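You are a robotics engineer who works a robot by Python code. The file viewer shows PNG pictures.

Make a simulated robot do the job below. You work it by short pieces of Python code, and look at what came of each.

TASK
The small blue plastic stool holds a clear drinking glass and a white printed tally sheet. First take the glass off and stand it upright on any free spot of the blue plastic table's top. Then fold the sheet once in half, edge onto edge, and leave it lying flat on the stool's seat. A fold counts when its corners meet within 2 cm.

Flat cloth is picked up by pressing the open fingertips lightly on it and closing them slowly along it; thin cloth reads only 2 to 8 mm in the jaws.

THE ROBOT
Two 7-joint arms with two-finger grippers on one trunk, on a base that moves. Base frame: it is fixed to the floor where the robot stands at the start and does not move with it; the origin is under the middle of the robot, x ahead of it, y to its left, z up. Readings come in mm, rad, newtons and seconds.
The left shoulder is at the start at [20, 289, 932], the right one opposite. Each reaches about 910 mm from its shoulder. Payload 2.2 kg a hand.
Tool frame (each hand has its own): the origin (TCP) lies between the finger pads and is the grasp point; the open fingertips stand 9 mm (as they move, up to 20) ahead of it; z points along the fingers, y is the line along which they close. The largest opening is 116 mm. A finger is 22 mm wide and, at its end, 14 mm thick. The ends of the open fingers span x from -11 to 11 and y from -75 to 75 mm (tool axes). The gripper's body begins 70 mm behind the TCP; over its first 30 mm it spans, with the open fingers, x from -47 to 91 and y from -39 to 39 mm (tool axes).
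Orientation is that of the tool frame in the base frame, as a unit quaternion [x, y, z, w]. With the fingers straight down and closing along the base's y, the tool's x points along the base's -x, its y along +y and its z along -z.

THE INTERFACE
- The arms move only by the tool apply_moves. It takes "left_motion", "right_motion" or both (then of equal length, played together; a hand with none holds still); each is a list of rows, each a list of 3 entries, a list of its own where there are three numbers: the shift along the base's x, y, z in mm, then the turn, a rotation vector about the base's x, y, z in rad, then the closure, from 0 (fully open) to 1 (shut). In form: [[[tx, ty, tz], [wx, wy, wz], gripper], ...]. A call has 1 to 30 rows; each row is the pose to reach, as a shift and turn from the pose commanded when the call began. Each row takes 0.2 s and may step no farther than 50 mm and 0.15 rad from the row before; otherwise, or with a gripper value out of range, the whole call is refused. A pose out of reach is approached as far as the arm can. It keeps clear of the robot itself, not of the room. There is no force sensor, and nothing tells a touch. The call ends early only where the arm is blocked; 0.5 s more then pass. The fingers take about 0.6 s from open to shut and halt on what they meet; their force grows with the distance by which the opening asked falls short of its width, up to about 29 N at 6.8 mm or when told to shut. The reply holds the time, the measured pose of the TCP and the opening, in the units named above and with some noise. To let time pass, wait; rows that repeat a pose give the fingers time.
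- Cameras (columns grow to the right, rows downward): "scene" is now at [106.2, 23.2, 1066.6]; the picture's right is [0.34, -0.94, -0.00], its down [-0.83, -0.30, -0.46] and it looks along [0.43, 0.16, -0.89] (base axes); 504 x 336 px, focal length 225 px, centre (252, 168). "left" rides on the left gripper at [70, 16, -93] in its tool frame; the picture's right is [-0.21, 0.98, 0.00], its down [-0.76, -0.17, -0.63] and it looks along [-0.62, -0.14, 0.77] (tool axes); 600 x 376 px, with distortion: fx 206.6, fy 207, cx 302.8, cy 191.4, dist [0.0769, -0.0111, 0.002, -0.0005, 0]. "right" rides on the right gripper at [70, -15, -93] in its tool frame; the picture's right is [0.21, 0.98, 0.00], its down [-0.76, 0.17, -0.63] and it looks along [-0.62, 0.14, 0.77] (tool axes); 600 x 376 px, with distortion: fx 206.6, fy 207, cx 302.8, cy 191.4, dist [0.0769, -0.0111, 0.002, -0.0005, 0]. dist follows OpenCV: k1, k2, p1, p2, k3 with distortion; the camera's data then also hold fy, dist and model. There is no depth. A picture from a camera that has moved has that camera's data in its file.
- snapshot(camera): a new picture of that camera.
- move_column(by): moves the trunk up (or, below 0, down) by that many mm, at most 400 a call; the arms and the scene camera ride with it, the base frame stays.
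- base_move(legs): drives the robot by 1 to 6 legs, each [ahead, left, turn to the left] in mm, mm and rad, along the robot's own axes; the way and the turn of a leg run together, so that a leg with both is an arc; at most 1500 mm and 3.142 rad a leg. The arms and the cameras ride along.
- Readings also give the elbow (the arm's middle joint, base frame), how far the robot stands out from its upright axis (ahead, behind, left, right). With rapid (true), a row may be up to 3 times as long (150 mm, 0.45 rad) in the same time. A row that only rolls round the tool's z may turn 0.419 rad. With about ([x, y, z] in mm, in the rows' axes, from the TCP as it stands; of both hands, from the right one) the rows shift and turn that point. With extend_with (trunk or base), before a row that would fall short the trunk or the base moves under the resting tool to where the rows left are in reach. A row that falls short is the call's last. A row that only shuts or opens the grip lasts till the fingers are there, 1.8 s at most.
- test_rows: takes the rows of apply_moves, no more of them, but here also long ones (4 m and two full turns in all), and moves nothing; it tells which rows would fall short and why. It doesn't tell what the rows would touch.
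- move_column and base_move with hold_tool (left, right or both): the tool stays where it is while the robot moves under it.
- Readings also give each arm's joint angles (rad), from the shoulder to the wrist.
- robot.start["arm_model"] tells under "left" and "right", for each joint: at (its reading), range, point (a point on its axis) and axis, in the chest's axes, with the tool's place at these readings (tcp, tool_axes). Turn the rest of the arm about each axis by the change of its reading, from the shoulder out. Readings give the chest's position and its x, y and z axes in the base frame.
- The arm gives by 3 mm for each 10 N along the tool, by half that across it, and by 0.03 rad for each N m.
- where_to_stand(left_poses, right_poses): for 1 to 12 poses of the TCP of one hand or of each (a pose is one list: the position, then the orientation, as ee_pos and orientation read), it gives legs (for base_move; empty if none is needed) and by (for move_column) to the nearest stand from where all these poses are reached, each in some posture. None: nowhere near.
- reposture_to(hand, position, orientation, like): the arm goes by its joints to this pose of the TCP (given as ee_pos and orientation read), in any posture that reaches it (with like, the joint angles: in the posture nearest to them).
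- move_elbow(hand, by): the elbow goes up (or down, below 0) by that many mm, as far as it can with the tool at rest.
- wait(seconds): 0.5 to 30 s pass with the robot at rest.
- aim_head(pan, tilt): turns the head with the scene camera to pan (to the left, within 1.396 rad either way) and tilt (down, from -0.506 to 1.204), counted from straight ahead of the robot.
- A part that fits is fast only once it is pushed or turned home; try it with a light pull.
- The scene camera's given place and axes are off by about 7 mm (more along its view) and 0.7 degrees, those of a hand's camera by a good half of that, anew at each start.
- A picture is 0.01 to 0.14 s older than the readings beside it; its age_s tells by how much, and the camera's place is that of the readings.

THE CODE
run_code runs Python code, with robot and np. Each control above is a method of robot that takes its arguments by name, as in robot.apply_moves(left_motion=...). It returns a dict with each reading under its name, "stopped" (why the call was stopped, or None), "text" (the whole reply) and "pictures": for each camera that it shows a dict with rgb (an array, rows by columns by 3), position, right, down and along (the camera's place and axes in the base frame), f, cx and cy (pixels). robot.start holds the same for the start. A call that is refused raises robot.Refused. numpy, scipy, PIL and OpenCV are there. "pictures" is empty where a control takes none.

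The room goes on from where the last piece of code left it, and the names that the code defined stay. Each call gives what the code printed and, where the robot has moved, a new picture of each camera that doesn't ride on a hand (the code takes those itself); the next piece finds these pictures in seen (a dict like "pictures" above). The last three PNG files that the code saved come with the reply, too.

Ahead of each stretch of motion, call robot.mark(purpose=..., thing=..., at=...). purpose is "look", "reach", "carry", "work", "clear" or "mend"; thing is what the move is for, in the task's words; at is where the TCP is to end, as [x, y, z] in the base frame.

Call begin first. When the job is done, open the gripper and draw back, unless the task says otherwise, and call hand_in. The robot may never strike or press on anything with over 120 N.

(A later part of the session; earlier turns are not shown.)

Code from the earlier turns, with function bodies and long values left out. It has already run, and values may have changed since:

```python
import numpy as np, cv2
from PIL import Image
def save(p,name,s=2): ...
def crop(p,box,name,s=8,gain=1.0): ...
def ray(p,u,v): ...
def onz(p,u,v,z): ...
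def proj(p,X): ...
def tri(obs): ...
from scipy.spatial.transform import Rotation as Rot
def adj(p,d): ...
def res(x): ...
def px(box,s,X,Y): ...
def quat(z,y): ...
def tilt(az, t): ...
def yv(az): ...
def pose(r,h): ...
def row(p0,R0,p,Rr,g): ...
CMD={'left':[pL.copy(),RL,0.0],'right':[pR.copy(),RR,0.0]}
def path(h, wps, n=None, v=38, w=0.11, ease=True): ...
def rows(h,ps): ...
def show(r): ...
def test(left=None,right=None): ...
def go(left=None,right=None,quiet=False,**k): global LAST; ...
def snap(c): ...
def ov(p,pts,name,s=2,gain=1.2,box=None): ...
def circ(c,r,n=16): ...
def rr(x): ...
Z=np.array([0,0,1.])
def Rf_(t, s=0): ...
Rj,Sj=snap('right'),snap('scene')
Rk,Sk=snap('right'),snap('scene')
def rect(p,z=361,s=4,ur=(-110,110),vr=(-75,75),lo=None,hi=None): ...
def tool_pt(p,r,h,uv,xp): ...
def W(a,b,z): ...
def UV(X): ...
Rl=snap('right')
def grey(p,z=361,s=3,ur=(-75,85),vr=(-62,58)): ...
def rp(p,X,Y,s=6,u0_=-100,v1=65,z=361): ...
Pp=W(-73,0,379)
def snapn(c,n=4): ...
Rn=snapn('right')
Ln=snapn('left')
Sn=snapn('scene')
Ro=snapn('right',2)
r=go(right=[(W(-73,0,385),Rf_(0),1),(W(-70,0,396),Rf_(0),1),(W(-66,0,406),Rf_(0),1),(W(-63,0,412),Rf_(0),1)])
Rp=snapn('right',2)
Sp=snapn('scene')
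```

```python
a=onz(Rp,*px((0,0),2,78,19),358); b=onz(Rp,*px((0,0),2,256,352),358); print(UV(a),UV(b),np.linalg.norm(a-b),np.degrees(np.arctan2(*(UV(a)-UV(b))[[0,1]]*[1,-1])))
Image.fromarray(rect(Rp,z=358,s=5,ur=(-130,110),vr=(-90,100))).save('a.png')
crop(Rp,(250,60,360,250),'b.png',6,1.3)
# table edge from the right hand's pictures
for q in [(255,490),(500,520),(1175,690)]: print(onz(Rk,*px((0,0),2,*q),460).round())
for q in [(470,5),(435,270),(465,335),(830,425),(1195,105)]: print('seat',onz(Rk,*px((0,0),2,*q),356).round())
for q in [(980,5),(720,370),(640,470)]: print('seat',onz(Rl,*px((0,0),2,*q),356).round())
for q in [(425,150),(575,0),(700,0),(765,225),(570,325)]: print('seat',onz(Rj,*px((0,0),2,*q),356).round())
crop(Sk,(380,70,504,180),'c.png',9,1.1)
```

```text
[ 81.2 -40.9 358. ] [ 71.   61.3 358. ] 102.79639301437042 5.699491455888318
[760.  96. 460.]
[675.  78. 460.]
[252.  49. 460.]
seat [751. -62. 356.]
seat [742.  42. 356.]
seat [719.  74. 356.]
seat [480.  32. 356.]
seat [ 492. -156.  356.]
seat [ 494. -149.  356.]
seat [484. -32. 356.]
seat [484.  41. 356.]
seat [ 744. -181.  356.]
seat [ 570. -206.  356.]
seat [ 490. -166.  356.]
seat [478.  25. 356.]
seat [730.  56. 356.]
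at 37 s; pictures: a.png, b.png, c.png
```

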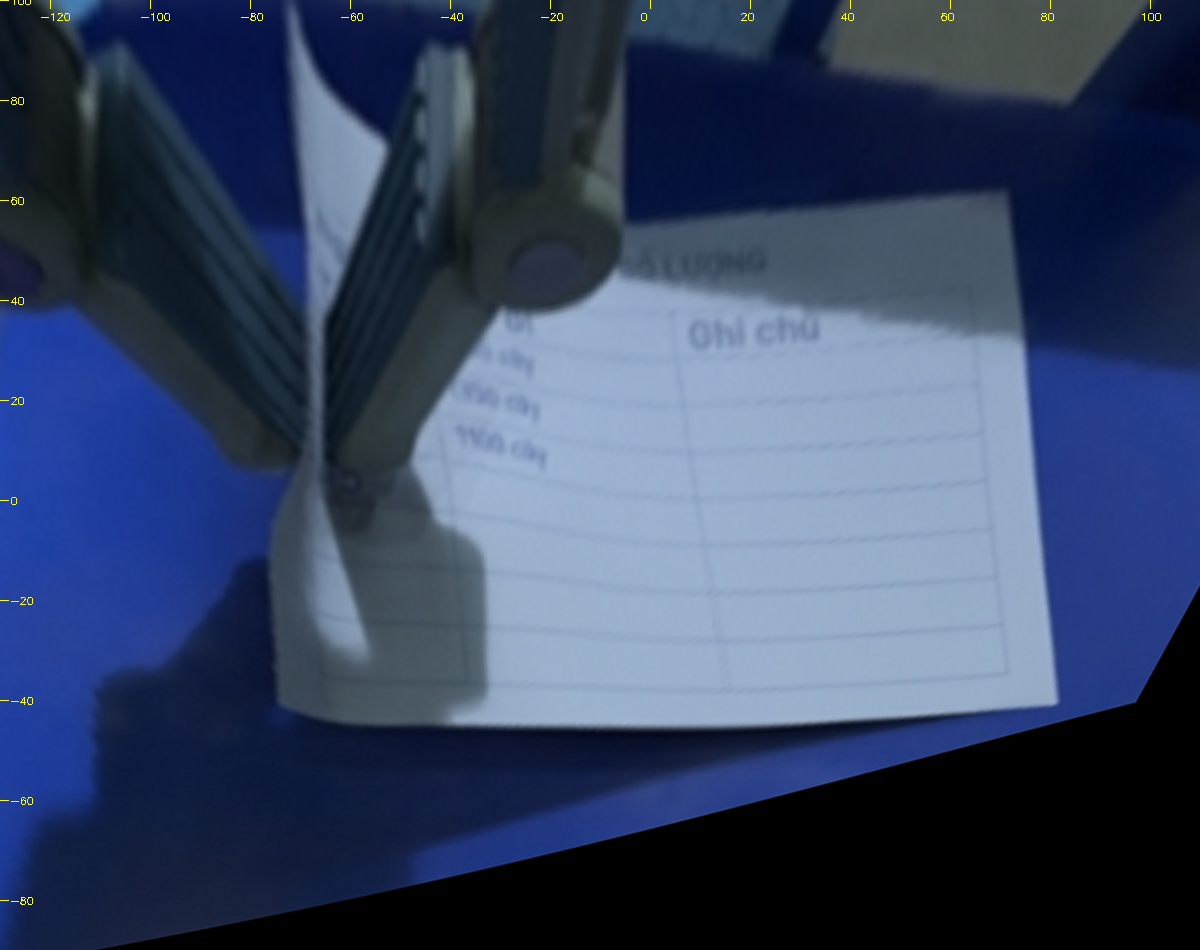

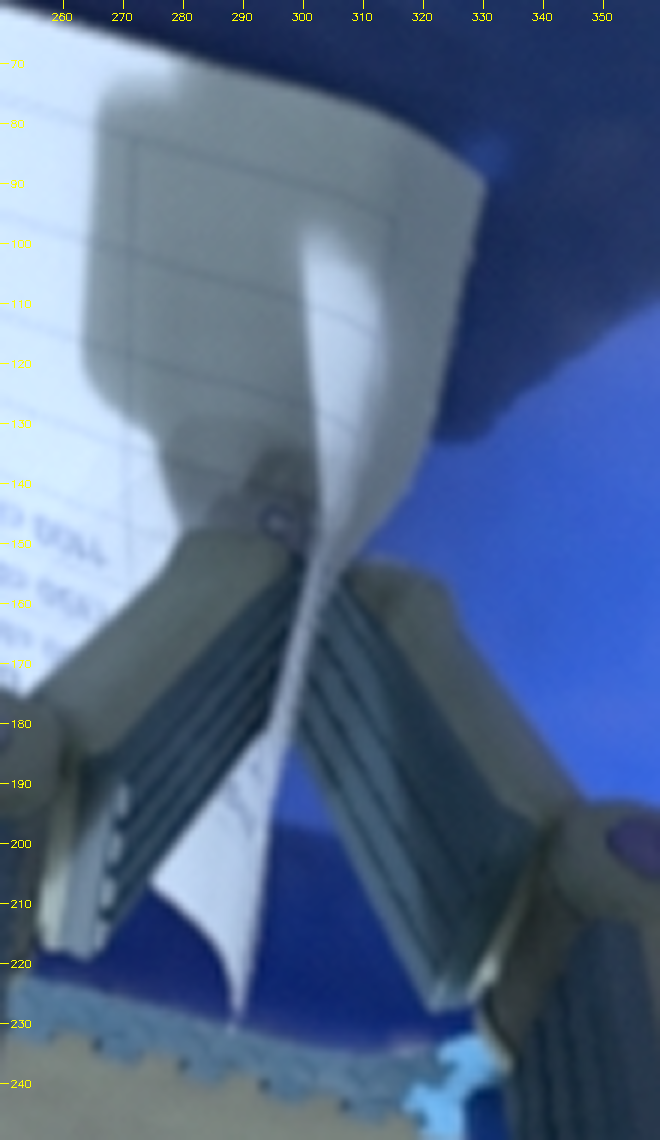

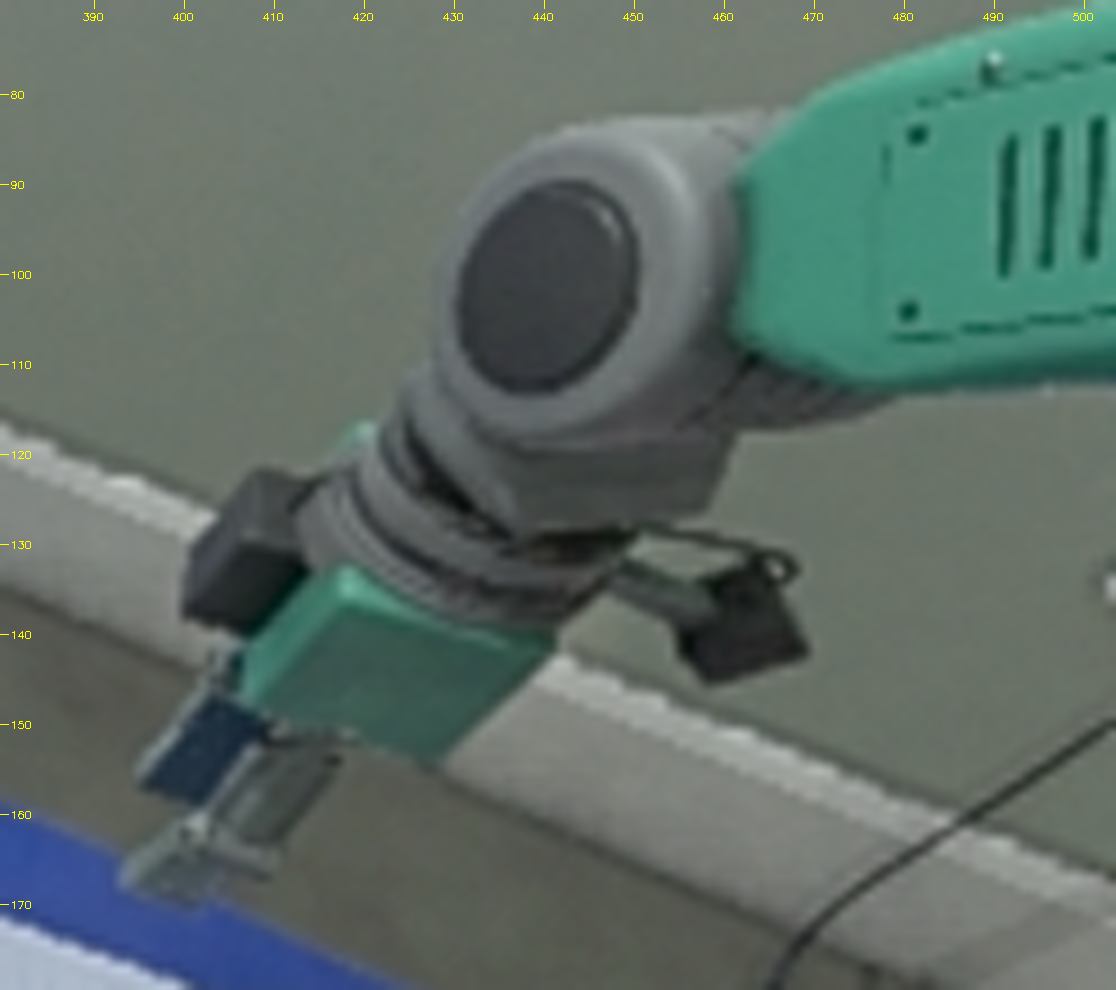

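```python
from scipy.optimize import minimize
from PIL import ImageDraw
def sim(pathpts,hold=40,Lb=60,kt=0.03,curl=25,Ltot=152,ds=4.):
    n=int(round((Ltot-hold)/ds)); th=np.full(n,np.pi); th-=np.linspace(0,0.5,n)
    k0=np.zeros(n); k0[-3:]=-np.radians(curl)/3; w=1/Lb**3; out=[]
    for (x,z,tl) in pathpts:
        def E(t):
            d=np.diff(np.r_[np.pi,t])-k0; c,s=np.cos(t)*ds,np.sin(t)*ds; X=-hold+np.cumsum(c); Zz=np.cumsum(s)
            te=np.radians(90-tl); pen=np.minimum(Zz,0); K=0.02
            e=0.5*(d**2).sum()/ds+w*ds*Zz.sum()+0.5*kt*(t[-1]-te)**2+0.5*K*((X[-1]-x)**2+(Zz[-1]-z)**2)+0.5*K*(pen**2).sum()
            g=(d-np.r_[d[1:],0])/ds; g[-1]+=kt*(t[-1]-te)
            fz=w*ds+K*pen; fz[-1]+=K*(Zz[-1]-z); g+=np.cumsum(fz[::-1])[::-1]*c-K*(X[-1]-x)*s
            return e,g
        th=minimize(E,th,jac=True,method='L-BFGS-B',options=dict(maxiter=3000,ftol=1e-14,gtol=1e-9)).x
        X=np.r_[0,-hold,-hold+np.cumsum(np.cos(th))*ds]; Zz=np.r_[0,0,np.cumsum(np.sin(th))*ds]
        out.append((X,Zz,1/np.abs(np.diff(np.r_[np.pi,th])/ds).max()))
    return out
def dens(k,m=6):
    k=np.array(k,float); return np.array([k[i]+(k[i+1]-k[i])*a for i in range(len(k)-1) for a in np.arange(m)/m]+[k[-1]])
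def draw(sets,name):
    im=Image.new('RGB',(760*2,440*((len(sets)+1)//2)),'white'); d=ImageDraw.Draw(im)
    for j,(t,o) in enumerate(sets):
        ox,oy=760*(j%2)+620,440*(j//2)+420; d.text((ox-600,oy-410),t+' Rmin '+str([round(a[2]) for a in o[::6]]),fill='black')
        for i,(X,Zz,_) in enumerate(o[::6]): d.line([(ox+4*a,oy-4*b) for a,b in zip(X,Zz)],fill=(int(255*i*6/len(o)),60,255-int(255*i*6/len(o))),width=2)
        d.line([(ox-4*79,oy-8),(ox-4*79,oy+8)],fill='green',width=2)
    im.save(name)
p1=dens([(-143,35,0),(-115,72,10),(-72,88,20),(-32,80,25),(-8,55,25),(-4,25,25),(-7,3,20)])
draw([('kt .03',sim(p1)),('kt .15',sim(p1,kt=.15)),('kt .01',sim(p1,kt=.01)),('kt .03 hold 20',sim(dens([(-143,35,0),(-115,80,10),(-72,100,20),(-32,90,25),(-8,60,25),(-4,25,25),(-7,3,20)]),hold=20))],'a.png')
```

```text
at 37 s; pictures: a.png
```

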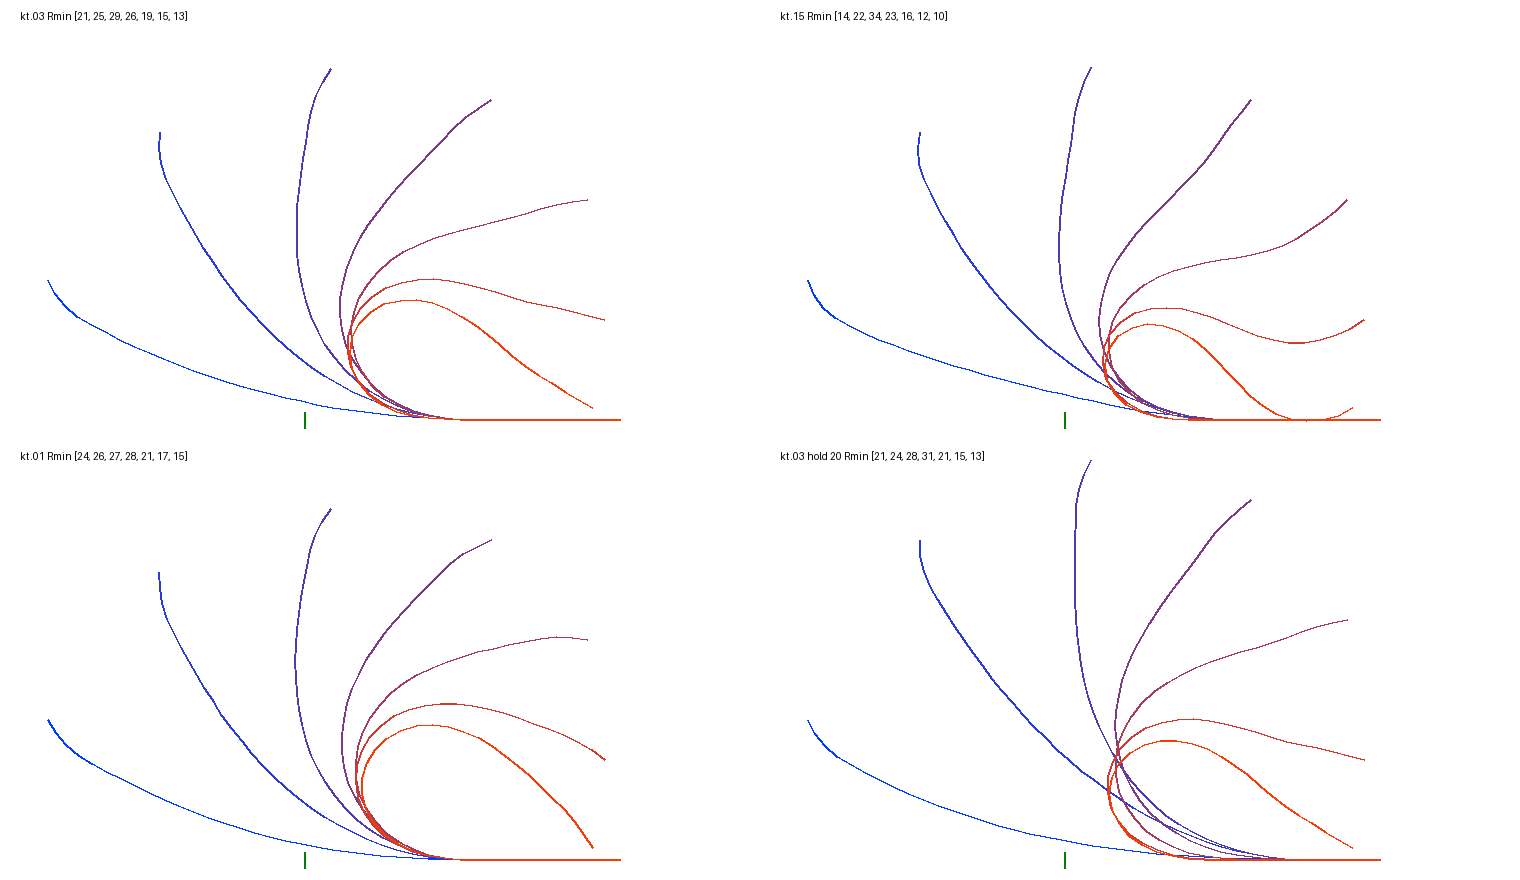

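```python
from scipy.spatial import cKDTree
import itertools
def boxpts(x,y,z,st=12):
    g=[np.linspace(a,b,max(2,int((b-a)/st)+1)) for a,b in (x,y,z)]; Pp_=np.array(list(itertools.product(*g)))
    m=np.zeros(len(Pp_),bool)
    for i,(a,b) in enumerate((x,y,z)): m|=np.isclose(Pp_[:,i],a)|np.isclose(Pp_[:,i],b)
    return Pp_[m]
def handpts(side):
    s=1 if side=='left' else -1
    sph=np.random.RandomState(0).randn(150,3); sph=sph/np.linalg.norm(sph,axis=1)[:,None]*56+[0,0,-208]
    cyl=np.array([[38*np.cos(a),38*np.sin(a),z] for a in np.arange(16)*np.pi/8 for z in(-125,-140,-155)])
    return np.vstack([boxpts((-14,14),(-40,40),(-70,-15)),boxpts((-33,33),(-39,39),(-118,-70)),boxpts((-52,-30),(-20,20),(-125,-85)),boxpts((55,94),(16*s-20,16*s+20),(-118,-78)),cyl,sph])
HP={h:handpts(h) for h in('left','right')}
def sdbox(X,c,ang,half,z0,z1):
    d=X[:,:2]-c; ca,sa=np.cos(ang),np.sin(ang); q=np.c_[np.abs(d@[ca,sa])-half[0],np.abs(d@[-sa,ca])-half[1],np.abs(X[:,2]-(z0+z1)/2)-(z1-z0)/2]
    return (np.linalg.norm(np.maximum(q,0),axis=1)+np.minimum(q.max(1),0)).min()
def envd(X): return dict(table=sdbox(X,[468,280],.085,(290,218),420,461),box=sdbox(X,[564,181],.18,(87,47),458,520),scale=sdbox(X,[336,210],.17,(88,112),458,476),seat=sdbox(X,[618,-66],.07,(138,140),330,358))
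def dirs(a): a=np.radians(a); return np.array([np.cos(a),np.sin(a),0]),np.array([-np.sin(a),np.cos(a),0])
def Rright(phi,tb):
    U_,V_=dirs(phi); t=np.radians(-tb); return quat(U_*np.sin(t)-Z*np.cos(t),-(U_*np.cos(t)+Z*np.sin(t)))
def Rleft(az,lean): return quat(tilt(az-180,lean),yv(az-180))
def tipR(p,Rr): return np.array(p)-Rr.apply([0,0,20.5])
def tipL(p,Rr): return np.array(p)-Rr.apply([10.5,0,20.5])
def sh(h,th,bx=18.7,by=5.2): return Rot.from_rotvec([0,0,th]).apply([19,289 if h=='left' else -289,857])+[bx,by,0]
def evalc(phi,cx,cy,az,lean,tb,th=0.366,hold=38):
    U_,V_=dirs(phi); E=np.array([cx,cy,358.])+U_*40
    RL_=Rleft(az,lean); pl_=tipL(E-hold*U_+45*V_,RL_); XL=RL_.apply(HP['left'])+pl_; T=cKDTree(XL)
    hh=[];rr_=[];er=[]
    for x,z,t in [(-143,35,0),(-115,72,.4),(-72,88,.8),(-32,80,1),(-8,55,1),(-7,3,1)]:
        Rr=Rright(phi,tb*t); pr_=tipR(E+U_*x+Z*z,Rr); XR=Rr.apply(HP['right'])+pr_
        hh.append(T.query(XR)[0].min()); rr_.append(np.linalg.norm(pr_-Rr.apply([0,0,208])-sh('right',th))); e=envd(XR); er.append(min(e['table'],e['box']))
    e=envd(XL); rl=np.linalg.norm(pl_-RL_.apply([0,0,208])-sh('left',th))
    RC=Rleft(az,35); rc=[np.linalg.norm(tipL(E-76*U_+b*V_,RC)-RC.apply([0,0,208])-sh('left',th)) for b in(0,-40)]
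    return dict(hh=round(min(hh)),Lenv={k:round(a) for k,a in e.items()},Renv=round(min(er)),reachL=round(rl),reachR=round(max(rr_)),crease=np.round(rc))
for phi,cx,cy in [(20,560,-110),(30,560,-105),(40,565,-100),(50,565,-90),(60,565,-80),(60,560,-60)]:
    for daz,lean in [(90,45),(100,45),(110,45),(100,38)]:
        print(phi,cx,cy,'az',phi+daz,lean,evalc(phi,cx,cy,phi+daz,lean,22))
```

```text
20 560 -110 az 110 45 {'hh': 32, 'Lenv': {'table': 0, 'box': -9, 'scale': 26, 'seat': 11}, 'Renv': 103, 'reachL': 682, 'reachR': 632, 'crease': array([694., 721.])}
20 560 -110 az 120 45 {'hh': 40, 'Lenv': {'table': 2, 'box': 3, 'scale': 22, 'seat': 11}, 'Renv': 103, 'reachL': 666, 'reachR': 632, 'crease': array([682., 710.])}
20 560 -110 az 130 45 {'hh': 40, 'Lenv': {'table': 5, 'box': 24, 'scale': 28, 'seat': 11}, 'Renv': 103, 'reachL': 653, 'reachR': 632, 'crease': array([674., 702.])}
20 560 -110 az 120 38 {'hh': 29, 'Lenv': {'table': -4, 'box': 20, 'scale': 50, 'seat': 26}, 'Renv': 103, 'reachL': 672, 'reachR': 632, 'crease': array([682., 710.])}
30 560 -105 az 120 45 {'hh': 32, 'Lenv': {'table': -1, 'box': 6, 'scale': 20, 'seat': 11}, 'Renv': 85, 'reachL': 659, 'reachR': 632, 'crease': array([685., 716.])}
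30 560 -105 az 130 45 {'hh': 40, 'Lenv': {'table': 5, 'box': 25, 'scale': 26, 'seat': 11}, 'Renv': 85, 'reachL': 647, 'reachR': 632, 'crease': array([676., 708.])}
30 560 -105 az 140 45 {'hh': 40, 'Lenv': {'table': 10, 'box': 52, 'scale': 36, 'seat': 13}, 'Renv': 85, 'reachL': 639, 'reachR': 632, 'crease': array([672., 704.])}
30 560 -105 az 130 38 {'hh': 29, 'Lenv': {'table': -4, 'box': 39, 'scale': 49, 'seat': 26}, 'Renv': 85, 'reachL': 655, 'reachR': 632, 'crease': array([676., 708.])}
40 565 -100 az 130 45 {'hh': 32, 'Lenv': {'table': 4, 'box': 26, 'scale': 26, 'seat': 11}, 'Renv': 70, 'reachL': 645, 'reachR': 634, 'crease': array([683., 717.])}
40 565 -100 az 140 45 {'hh': 40, 'Lenv': {'table': 9, 'box': 52, 'scale': 35, 'seat': 14}, 'Renv': 70, 'reachL': 638, 'reachR': 634, 'crease': array([679., 713.])}
40 565 -100 az 150 45 {'hh': 40, 'Lenv': {'table': 22, 'box': 79, 'scale': 52, 'seat': 23}, 'Renv': 70, 'reachL': 635, 'reachR': 634, 'crease': array([678., 713.])}
40 565 -100 az 140 38 {'hh': 29, 'Lenv': {'table': 4, 'box': 58, 'scale': 60, 'seat': 26}, 'Renv': 70, 'reachL': 647, 'reachR': 634, 'crease': array([679., 713.])}
50 565 -90 az 140 45 {'hh': 32, 'Lenv': {'table': 5, 'box': 52, 'scale': 31, 'seat': 18}, 'Renv': 52, 'reachL': 631, 'reachR': 632, 'crease': array([679., 715.])}
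50 565 -90 az 150 45 {'hh': 40, 'Lenv': {'table': 18, 'box': 79, 'scale': 47, 'seat': 23}, 'Renv': 52, 'reachL': 629, 'reachR': 632, 'crease': array([679., 714.])}
50 565 -90 az 160 45 {'hh': 40, 'Lenv': {'table': 34, 'box': 105, 'scale': 67, 'seat': 23}, 'Renv': 52, 'reachL': 631, 'reachR': 632, 'crease': array([682., 718.])}
50 565 -90 az 150 38 {'hh': 29, 'Lenv': {'table': 11, 'box': 79, 'scale': 70, 'seat': 26}, 'Renv': 52, 'reachL': 639, 'reachR': 632, 'crease': array([679., 714.])}
60 565 -80 az 150 45 {'hh': 32, 'Lenv': {'table': 14, 'box': 80, 'scale': 43, 'seat': 23}, 'Renv': 34, 'reachL': 624, 'reachR': 628, 'crease': array([679., 715.])}
60 565 -80 az 160 45 {'hh': 40, 'Lenv': {'table': 30, 'box': 105, 'scale': 63, 'seat': 23}, 'Renv': 34, 'reachL': 626, 'reachR': 628, 'crease': array([682., 718.])}
60 565 -80 az 170 45 {'hh': 40, 'Lenv': {'table': 50, 'box': 126, 'scale': 84, 'seat': 23}, 'Renv': 34, 'reachL': 633, 'reachR': 628, 'crease': array([689., 725.])}
60 565 -80 az 160 38 {'hh': 29, 'Lenv': {'table': 26, 'box': 101, 'scale': 83, 'seat': 26}, 'Renv': 34, 'reachL': 635, 'reachR': 628, 'crease': array([682., 718.])}
60 560 -60 az 150 45 {'hh': 32, 'Lenv': {'table': -2, 'box': 70, 'scale': 28, 'seat': 23}, 'Renv': 14, 'reachL': 612, 'reachR': 633, 'crease': array([666., 702.])}
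60 560 -60 az 160 45 {'hh': 40, 'Lenv': {'table': 11, 'box': 94, 'scale': 47, 'seat': 23}, 'Renv': 14, 'reachL': 613, 'reachR': 633, 'crease': array([669., 704.])}
60 560 -60 az 170 45 {'hh': 40, 'Lenv': {'table': 31, 'box': 108, 'scale': 66, 'seat': 23}, 'Renv': 14, 'reachL': 620, 'reachR': 633, 'crease': array([675., 711.])}
60 560 -60 az 160 38 {'hh': 29, 'Lenv': {'table': 7, 'box': 88, 'scale': 64, 'seat': 26}, 'Renv': 14, 'reachL': 623, 'reachR': 633, 'crease': array([669., 704.])}
at 37 s; pictures: none, as the robot has not moved
```

```python
TIP=np.array([[x,y,z] for x in(-10.5,10.5) for y,z in[(-13,18),(-10,20),(-5,20.7),(5,20.7),(10,20),(13,18)]])
def Rl2(az,lean,ydir): return quat(tilt(az-180,lean),dirs(ydir)[0])
def tipC(p,Rr):
    T=Rr.apply(TIP); lo=T[:,2].min(); c=T[T[:,2]<lo+1.0].mean(0); c[2]=lo; return np.array(p)-c
def ev2(phi,cx,cy,th,azh,lh,azc,lc,yc):
    U_,V_=dirs(phi); E=np.array([cx,cy,358.])+U_*40
    RL_=Rl2(azh,lh,phi); pl_=tipC(E-38*U_+45*V_,RL_); XL=RL_.apply(HP['left'])+pl_; T=cKDTree(XL)
    hh=[];rr_=[];er=[]
    for x,z,t in [(-143,35,0),(-115,72,8),(-72,88,16),(-32,80,22),(-8,55,20),(-7,1,0)]:
        Rr=Rright(phi,t); pr_=tipR(E+U_*x+Z*z,Rr); XR=Rr.apply(HP['right'])+pr_
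        hh.append(T.query(XR)[0].min()); rr_.append(np.linalg.norm(pr_-Rr.apply([0,0,208])-sh('right',th))); e=envd(XR); er.append(min(e['table'],e['box']))
    s='hold hh %d env %d flapV %d reachL %d reachR %d Renv %d | '%(min(hh),min(envd(XL).values()),((XL-E)@V_).min(),np.linalg.norm(pl_-RL_.apply([0,0,208])-sh('left',th)),max(rr_),min(er))
    T=cKDTree(XR); RC=Rl2(azc,lc,yc)
    for b in(42,0,-42):
        p=tipC(E-76*U_+b*V_,RC); X=RC.apply(HP['left'])+p
        s+='(hh %d env %d r %d) '%(T.query(X)[0].min(),min(envd(X).values()),np.linalg.norm(p-RC.apply([0,0,208])-sh('left',th)))
    return s
for phi,cx,cy in [(40,565,-110),(50,568,-105),(60,570,-100)]:
  for th in (0.15,):
    for azh in (phi+100,phi+110):
      for azc,lc,yc in [(phi+130,35,phi+40),(phi+140,35,phi+50),(phi+120,38,phi-60)]:
        print(phi,th,azh,azc,lc,yc,ev2(phi,cx,cy,th,azh,45,azc,lc,yc))
```

```text
40 0.15 140 170 35 80 hold hh 23 env 11 flapV 49 reachL 601 reachR 657 Renv 97 | (hh 35 env 27 r 624) (hh 11 env 27 r 660) (hh 6 env 27 r 698) 
40 0.15 140 180 35 90 hold hh 23 env 11 flapV 49 reachL 601 reachR 657 Renv 97 | (hh 38 env 27 r 635) (hh 15 env 27 r 672) (hh 8 env 27 r 710) 
40 0.15 140 160 38 -20 hold hh 23 env 11 flapV 49 reachL 601 reachR 657 Renv 97 | (hh 20 env 10 r 612) (hh 1 env 9 r 648) (hh 2 env 9 r 685) 
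40 0.15 150 170 35 80 hold hh 23 env 12 flapV 45 reachL 601 reachR 657 Renv 97 | (hh 35 env 27 r 624) (hh 11 env 27 r 660) (hh 6 env 27 r 698) 
40 0.15 150 180 35 90 hold hh 23 env 12 flapV 45 reachL 601 reachR 657 Renv 97 | (hh 38 env 27 r 635) (hh 15 env 27 r 672) (hh 8 env 27 r 710) 
40 0.15 150 160 38 -20 hold hh 23 env 12 flapV 45 reachL 601 reachR 657 Renv 97 | (hh 20 env 10 r 612) (hh 1 env 9 r 648) (hh 2 env 9 r 685) 
50 0.15 150 180 35 90 hold hh 23 env 19 flapV 49 reachL 599 reachR 655 Renv 83 | (hh 35 env 27 r 640) (hh 11 env 27 r 677) (hh 6 env 27 r 714) 
50 0.15 150 190 35 100 hold hh 23 env 19 flapV 49 reachL 599 reachR 655 Renv 83 | (hh 38 env 27 r 654) (hh 15 env 27 r 691) (hh 8 env 27 r 729) 
50 0.15 150 170 38 -10 hold hh 23 env 19 flapV 49 reachL 599 reachR 655 Renv 83 | (hh 20 env 12 r 625) (hh 1 env 9 r 662) (hh 2 env 9 r 699) 
50 0.15 160 180 35 90 hold hh 23 env 17 flapV 45 reachL 603 reachR 655 Renv 83 | (hh 35 env 27 r 640) (hh 11 env 27 r 677) (hh 6 env 27 r 714) 
50 0.15 160 190 35 100 hold hh 23 env 17 flapV 45 reachL 603 reachR 655 Renv 83 | (hh 38 env 27 r 654) (hh 15 env 27 r 691) (hh 8 env 27 r 729) 
50 0.15 160 170 38 -10 hold hh 23 env 17 flapV 45 reachL 603 reachR 655 Renv 83 | (hh 20 env 12 r 625) (hh 1 env 9 r 662) (hh 2 env 9 r 699) 
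60 0.15 160 190 35 100 hold hh 23 env 19 flapV 49 reachL 602 reachR 650 Renv 72 | (hh 35 env 27 r 659) (hh 11 env 27 r 695) (hh 6 env 27 r 732) 
60 0.15 160 200 35 110 hold hh 23 env 19 flapV 49 reachL 602 reachR 650 Renv 72 | (hh 38 env 27 r 676) (hh 15 env 27 r 712) (hh 8 env 27 r 748) 
60 0.15 160 180 38 0 hold hh 23 env 19 flapV 49 reachL 602 reachR 650 Renv 72 | (hh 20 env 13 r 643) (hh 1 env 9 r 678) (hh 2 env 9 r 715) 
60 0.15 170 190 35 100 hold hh 23 env 17 flapV 45 reachL 610 reachR 650 Renv 72 | (hh 35 env 27 r 659) (hh 11 env 27 r 695) (hh 6 env 27 r 732) 
60 0.15 170 200 35 110 hold hh 23 env 17 flapV 45 reachL 610 reachR 650 Renv 72 | (hh 38 env 27 r 676) (hh 15 env 27 r 712) (hh 8 env 27 r 748) 
60 0.15 170 180 38 0 hold hh 23 env 17 flapV 45 reachL 610 reachR 650 Renv 72 | (hh 20 env 13 r 643) (hh 1 env 9 r 678) (hh 2 env 9 r 715)
at 37 s; pictures: none, as the robot has not moved
```

```python
phi=50; U_,V_=dirs(phi); E=np.array([570,-102,358.])+U_*40
RH=Rl2(157,45,phi)
def Lhold(a,b,z=0,Rr=None):
    Rr=RH if Rr is None else Rr; return tipC(E+a*U_+b*V_+Z*z,Rr)
def Rpose(x,z,t,yaw=0,b=0): Rr=Rright(phi+yaw,t); return (tipR(E+U_*x+V_*b+Z*z,Rr),Rr,1.0)
X=RH.apply(HP['left'])+Lhold(-38,45); print(envd(X))
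Lpre=Lhold(-42,85,45)
pl=path('left',[([400,200,680],Rl2(160,15,65),0.6),([455,20,560],Rl2(158,35,55),1.0),(Lpre,RH,1.0)],v=42)
pr=path('right',[Rpose(-140,33,0,-5.7)],n=len(pl))
print(len(pl),test(pl,pr))
print('min env on the way',[round(min(envd(q.apply(HP['left'])+p).values())) for p,q,g in pl])
print('hh',[round(cKDTree(a[1].apply(HP['left'])+a[0]).query(b[1].apply(HP['right'])+b[0])[0].min()) for a,b in zip(pl,pr)])
arc=[Rpose(*a) for a in[(-140,33,0),(-115,72,8),(-72,88,16),(-32,80,22),(-8,55,22),(-6,25,20),(-10,4,18)]]
hl=(Lhold(-38,45),RH,1.0); RC=Rl2(168,38,phi+15)
Ls=pl[3::4]+[pl[-1]]+[hl]*len(arc)+[(Lhold(-42,85,8),RH,1),(Lhold(-72,45,45,RC),RC,1),(Lhold(-76,42,0,RC),RC,1),(Lhold(-76,15,0,RC),RC,1),(Lhold(-76,-10,0,RC),RC,1)]
Rs=pr[3::4]+[pr[-1]]+arc+[arc[-1]]*5
print(len(Ls),test(Ls,Rs))
```

```text
{'table': np.float64(20.749684907805875), 'box': np.float64(96.71321971740119), 'scale': np.float64(67.39384378578343), 'seat': np.float64(17.84733262980791)}
18 every row is in reach
min env on the way [221, 218, 217, 209, 200, 192, 185, 175, 159, 138, 113, 91, 79, 67, 41, 7, -6, -11]
hh [404, 379, 349, 320, 293, 267, 242, 215, 186, 157, 133, 112, 101, 83, 68, 58, 66, 65]
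17 left hand would fall short: row 14, 15, 16, 17 (row 14: the arm would meet the robot's body; short by 20.0 mm and 0.07 rad; no clear posture reaches the last pose from here; it does with the base 0.0 mm ahead and -100.0 to the left; with extend_with the robot looks for a place from which the rows are in reach)
at 40 s; pictures: scene
```

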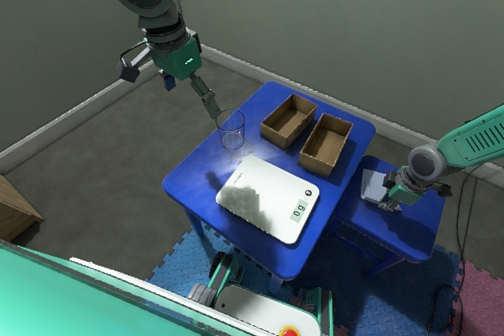

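```python
def emu(ps,th):
    Q=Rot.from_rotvec([0,0,0.366-th]); b=np.array([18.7,5.2,0]); return [(Q.apply(p-b)+b,Q*q,g) for p,q,g in ps]
def worst(p,q):
    X=q.apply(HP['left'])+p; d=[min(envd(x[None])[k] for k in('table','box','scale')) for x in X]; i=int(np.argmin(d)); return round(d[i]),HP['left'][i].round(),X[i].round()
for phi,c,azh,lh in [(50,(570,-115),160,45),(55,(572,-112),163,45),(55,(572,-112),163,40),(60,(575,-110),166,42)]:
    U_,V_=dirs(phi); E=np.array([*c,358.])+U_*40; RH=Rl2(azh,lh,phi); RC=Rl2(azh+5,38,phi+15)
    print(phi,c,azh,lh,'hold',worst(Lhold(-38,45),RH),'out',worst(Lhold(-46,72,8),RH))
    arc=[Rpose(*a) for a in[(-140,33,0),(-115,72,8),(-72,88,16),(-32,80,22),(-8,55,22),(-6,25,20),(-10,4,18)]]
    hl=(Lhold(-38,45),RH,1.0)
    Ls=[(np.array([400,200,680.]),Rl2(160,15,65),0.6),(np.array([470,-10,560.]),Rl2(158,35,55),1.0),(Lhold(-45,55,50),RH,1)]+[hl]*len(arc)+[(Lhold(-46,72,8),RH,1),(Lhold(-72,45,45,RC),RC,1),(Lhold(-76,42,0,RC),RC,1),(Lhold(-76,15,0,RC),RC,1),(Lhold(-76,-10,0,RC),RC,1),(Lhold(-76,-40,0,RC),RC,1)]
    Rs=[arc[0]]*3+arc+[arc[-1]]*6
    for th in (0.2,0.1): print('  ',th,test(emu(Ls,th),emu(Rs,th))[:200])
```

```text
50 (570, -115) 160 45 hold (34, array([  94.,   36., -118.]), array([421.,  26., 407.])) out (18, array([  94.,   36., -118.]), array([395.,  38., 415.]))
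   0.2 left hand would fall short: row 14, 15, 16 (row 14: the arm would meet the robot's body; short by 18.0 mm and 0.0 rad; no clear posture reaches the last pose from here; it does with the base 0.0 mm ah
   0.1 left hand would fall short: row 15, 16 (row 15: the arm would meet the robot's body; short by 7.0 mm and 0.0 rad; no clear posture reaches the last pose from here; it does with the base 0.0 mm ahead a
55 (572, -112) 163 45 hold (40, array([  94.,   36., -118.]), array([413.,  19., 405.])) out (27, array([  94.,   36., -118.]), array([387.,  28., 413.]))
   0.2 left hand would fall short: row 14, 15, 16 (row 14: the arm would meet the robot's body; short by 28.0 mm and 0.0 rad; no clear posture reaches the last pose from here; it does with the base 0.0 mm ah
   0.1 left hand would fall short: row 15, 16 (row 15: the arm would meet the robot's body; short by 12.0 mm and 0.0 rad; no clear posture reaches the last pose from here; it does with the base 0.0 mm ahead 
55 (572, -112) 163 40 hold (40, array([  94.,   36., -118.]), array([418.,  17., 419.])) out (29, array([  94.,   36., -118.]), array([391.,  26., 427.]))
   0.2 left hand would fall short: row 14, 15, 16 (row 14: the arm would meet the robot's body; short by 28.0 mm and 0.0 rad; no clear posture reaches the last pose from here; it does with the base 0.0 mm ah
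   0.1 left hand would fall short: row 15, 16 (row 15: the arm would meet the robot's body; short by 12.0 mm and 0.0 rad; no clear posture reaches the last pose from here; it does with the base 0.0 mm ahead 
60 (575, -110) 166 42 hold (49, array([  94.,   36., -118.]), array([409.,   8., 412.])) out (39, array([  94.,   36., -118.]), array([382.,  14., 420.]))
   0.2 left hand would fall short: row 13, 14, 15, 16 (row 13: the arm would meet the robot's body; short by 23.0 mm and 0.0 rad; no clear posture reaches the last pose from here; it does with the base 0.0 m
   0.1 left hand would fall short: row 15, 16 (row 15: the arm would meet the robot's body; short by 24.0 mm and 0.0 rad; no clear posture reaches the last pose from here; it does with the base 0.0 mm ahead
at 46 s; pictures: scene
```

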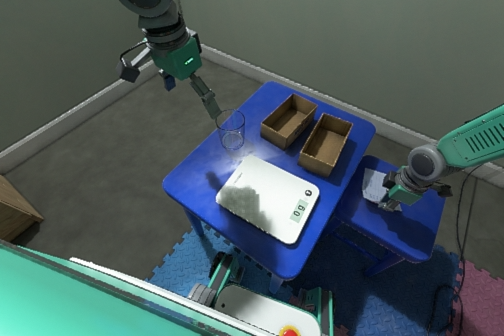

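```python
robot.mark(purpose='reach',thing='white printed tally sheet',at=[540,-75,380])
r=robot.base_move(legs=[[0,0,-0.24]],hold_tool='right'); LAST=r
for h in CMD:
    p_,R_=pose(r,h); CMD[h][0]=p_; CMD[h][1]=R_
show(r); print(r['text'][:200])
phi=60; U_,V_=dirs(phi); E=np.array([575,-110,358.])+U_*40; RH=Rl2(162,43,phi+9)
print(worst(Lhold(-38,45),RH),worst(Lhold(-44,72,8),RH),worst(Lhold(-44,58,55),RH))
pl=path('left',[([440,150,670],Rl2(160,20,68),0.7),([485,-20,540],Rl2(162,38,69),1.0),(Lhold(-42,52,55),RH,1.0)],v=42)
n1=len(pl)-4
pr=path('right',[Rpose(-140,33,0,-5.7)],n=n1); pr+=[pr[-1]]*(len(pl)-n1)
print(len(pl),test(pl,pr))
print('env',[round(min(envd(q.apply(HP['left'])+p).values())) for p,q,g in pl])
print('hh',[round(cKDTree(a[1].apply(HP['left'])+a[0]).query(b[1].apply(HP['right'])+b[0])[0].min()) for a,b in zip(pl,pr)])
Rq=snap('right'); ov(Rq,[],'a.png')
```

```text
t 49.0 stopped None
left [412.1, 326.9, 679.6] [0.112, 0.993, -0.006, 0.043] open 114.4 cmd [412.1 326.9 679.6] J [2.375, 0.717, 0.642, 2.147, -1.274, -0.953, 0.731] elbow [190.8, 546.1, 1047.2]
right [556.9, -41.5, 412.8] [0.782, -0.623, 0.001, 0.002] open 1.2 cmd [556.9 -41.5 412.8] J [1.756, -0.136, 0.328, 1.34, -0.651, -0.511, -0.888] elbow [423.6, -176.9, 892.0]
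chest [23.6, 6.1, 866.9] [18.3, 4.2, 0.123] [-1.0, 489.0]
time: 49.0
left_ee_pos: [412.1, 326.9, 679.6]
left_orientation: [0.112, 0.993, -0.006, 0.043]
left_opening: 114.4
left_joint angles: [2.375, 0.717, 0.642, 2.147, -1.274, -0.953, 0.731]
left_elbow: [19
(59, array([  94.,   36., -118.]), array([402.,  -1., 404.])) (46, array([  94.,   36., -118.]), array([376.,   7., 412.])) (54, array([  94.,   36., -118.]), array([388.,   0., 459.]))
16 every row is in reach
env [193, 185, 180, 175, 167, 162, 150, 130, 107, 92, 91, 75, 51, 47, 51, 56]
hh [297, 279, 256, 236, 216, 197, 176, 154, 135, 120, 111, 88, 65, 47, 36, 36]
at 50 s; pictures: scene, a.png
```

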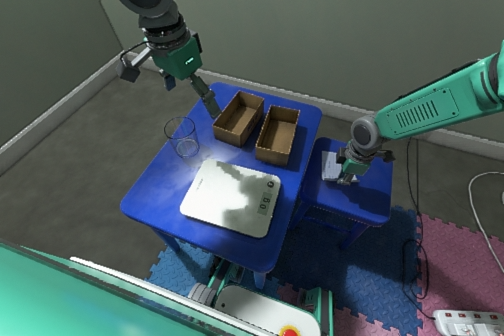

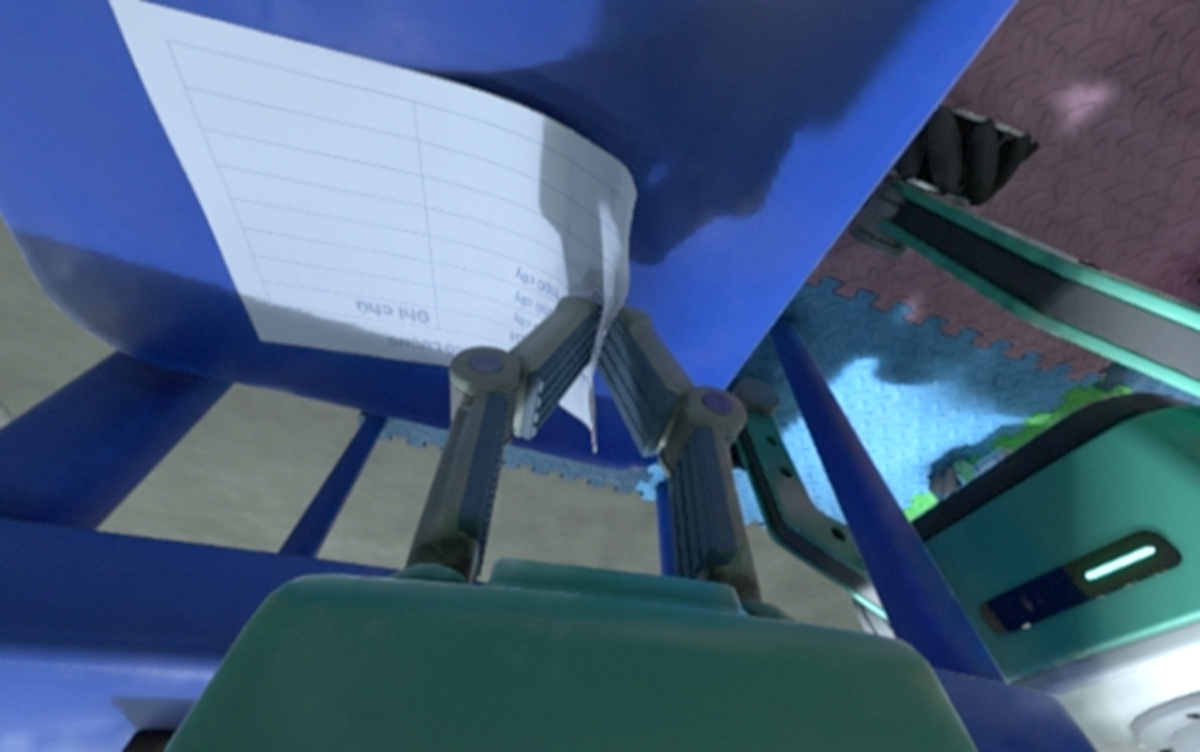

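```python
Image.fromarray(np.vstack([rect(Rq,z=358,s=5,ur=(-130,110),vr=(-70,70)),rect(Rp,z=358,s=5,ur=(-130,110),vr=(-70,70))])).save('a.png')
Rq2=snapn('right',3); crop(Rq2,(190,20,360,250),'b.png',5,1.3)
print(np.abs(np.asarray(Rq2['rgb'],float)-np.asarray(Rq['rgb'],float)).mean())
Sq=snapn('scene'); crop(Sq,(305,130,395,220),'c.png',11,1.3)
```

```text
3.1976039204097715
at 54 s; pictures: a.png, b.png, c.png
```

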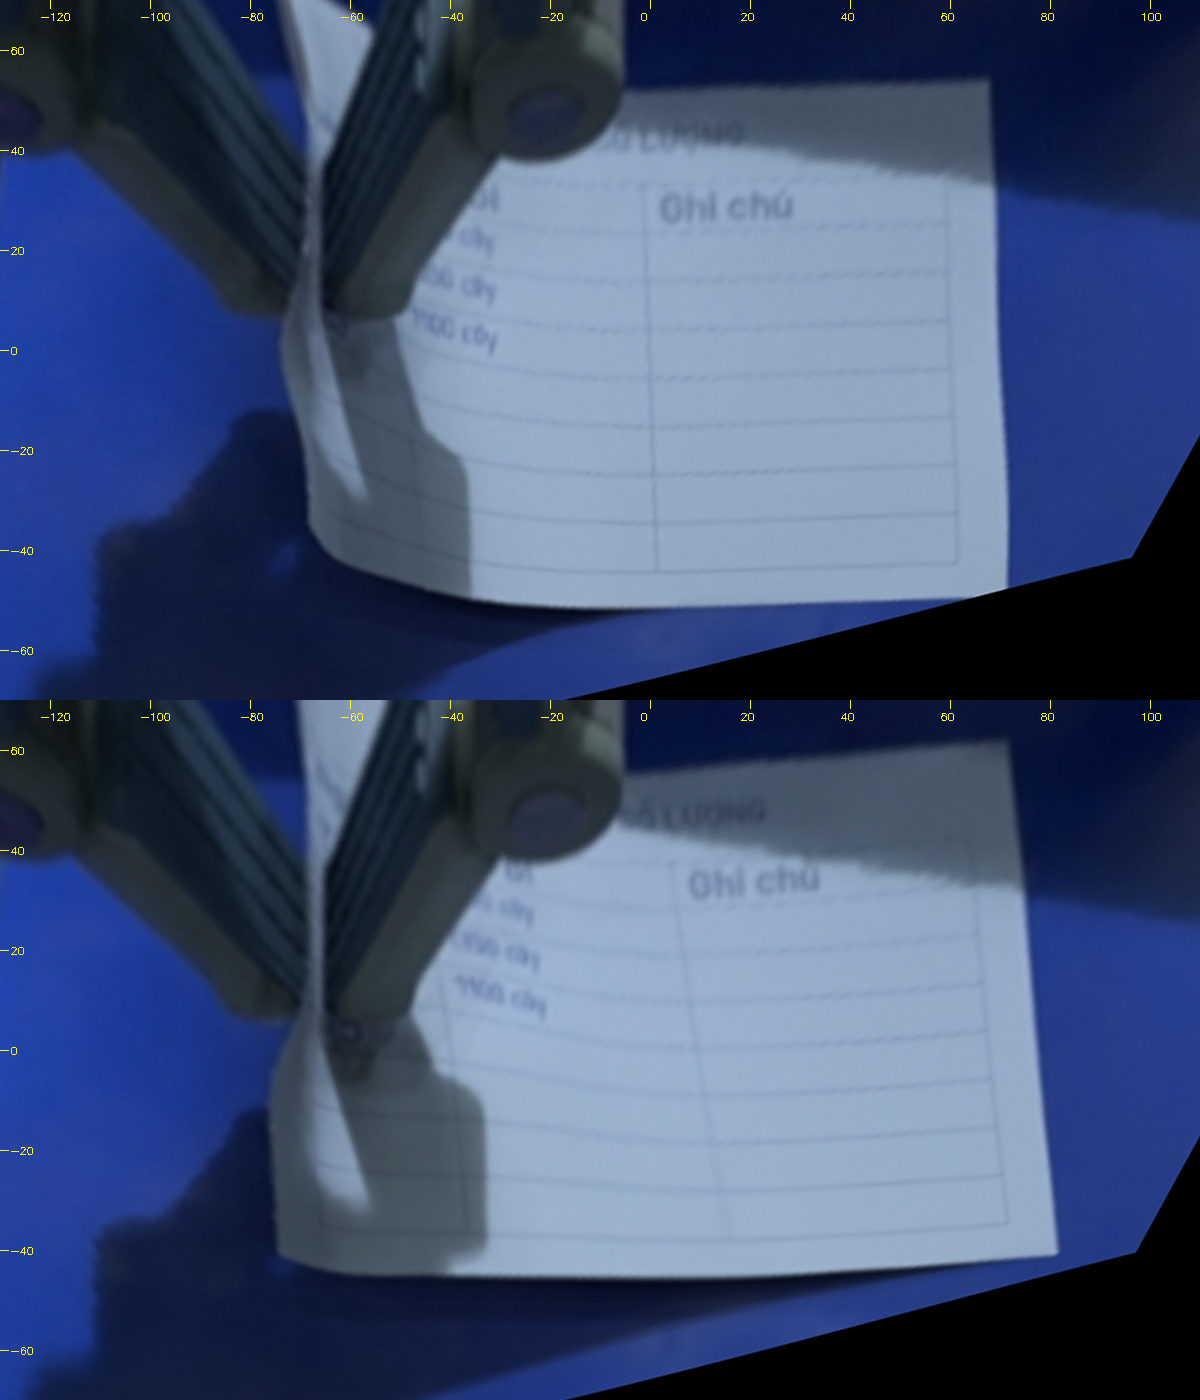

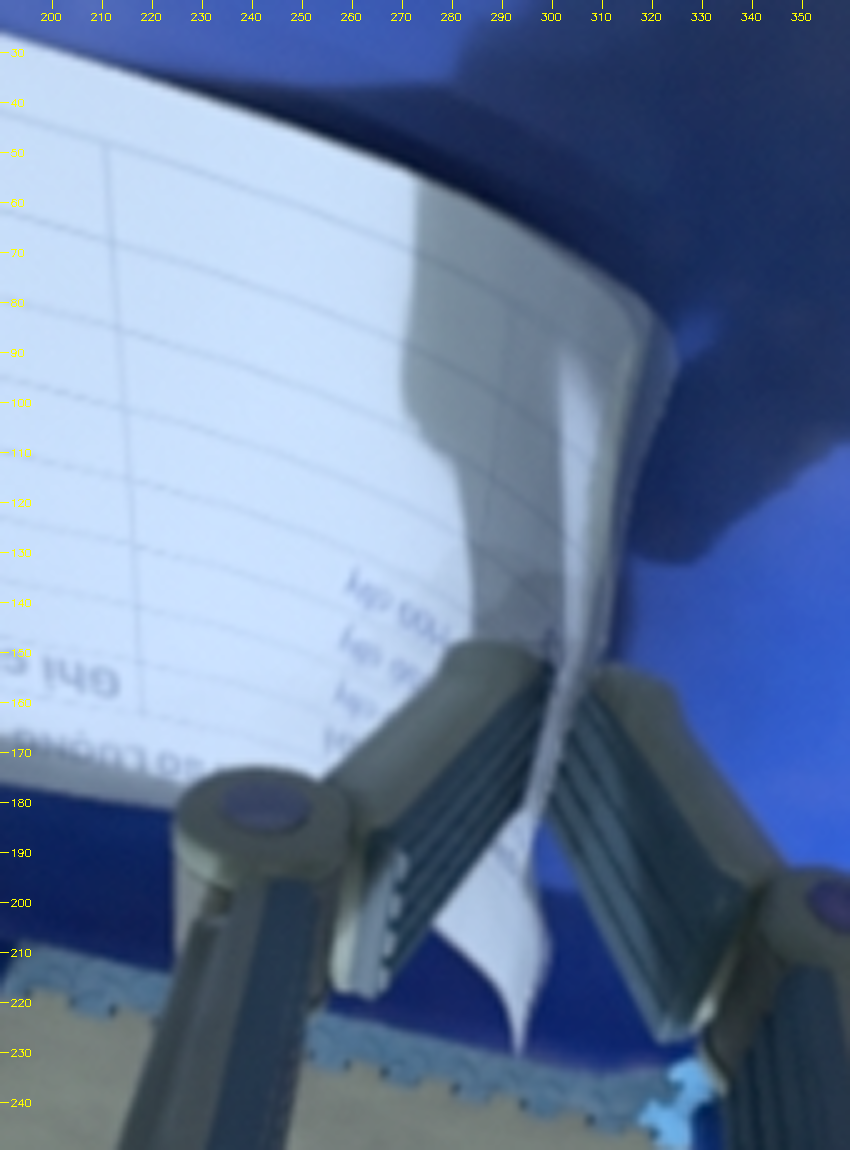

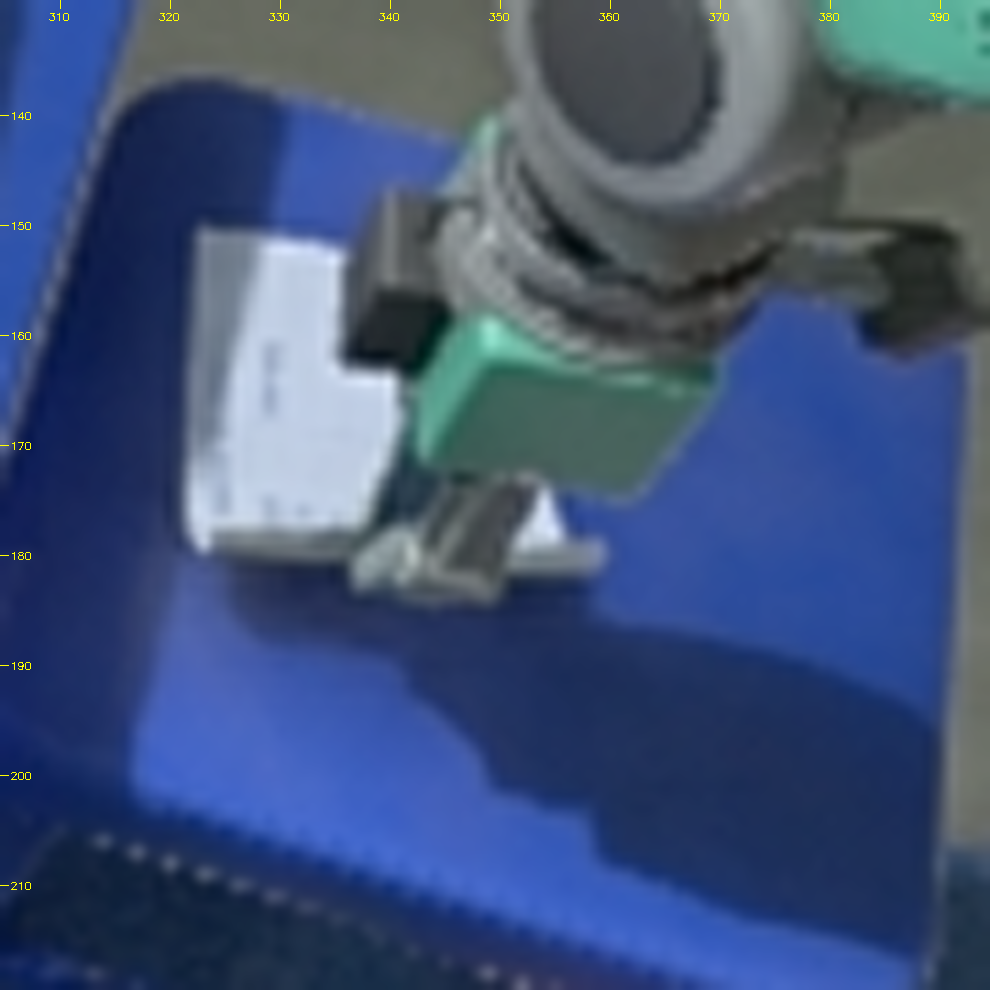

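```python
pr=path('right',[Rpose(-140,33,0,-3)],n=n1); pr+=[pr[-1]]*(len(pl)-n1)
robot.mark(purpose='work',thing='white printed tally sheet',at=pr[-1][0].round().tolist())
r=go(pl,pr)
Lr,Rr_,Sr=snapn('left',2),snapn('right',2),snapn('scene',2)
def FW(a,b,z=0): return E+U_*a+V_*b+Z*z
def FUV(X): X=np.asarray(X)-E; return np.array([X@U_,X@V_,X[2]]).round(1)
pts=[FW(a,b) for a in(0,-40,-79) for b in(-51.5,51.5)]
ov(Lr,pts,'a.png'); ov(Rr_,pts,'b.png'); ov(Sr,pts,'c.png',6,box=(270,100,450,260))
```

```text
t 58.4 stopped None
left [523.0, -84.5, 435.4] [0.165, 0.917, -0.05, 0.36] open 0.3 cmd [522.9 -84.2 435.4] J [1.503, -0.309, 0.785, 1.393, -2.529, -0.852, 1.951] elbow [352.2, 203.9, 811.4]
right [524.0, -198.6, 411.1] [0.959, -0.285, 0.0, -0.002] open 1.2 cmd [ 525.  -196.6  411.5] J [1.843, 0.178, 0.25, 1.674, -1.042, -0.332, -1.524] elbow [434.5, -292.2, 921.2]
chest [23.0, 2.2, 865.8] [18.3, 4.2, 0.123] [-1.0, 489.0]
at 59 s; pictures: scene, a.png, b.png, c.png
```

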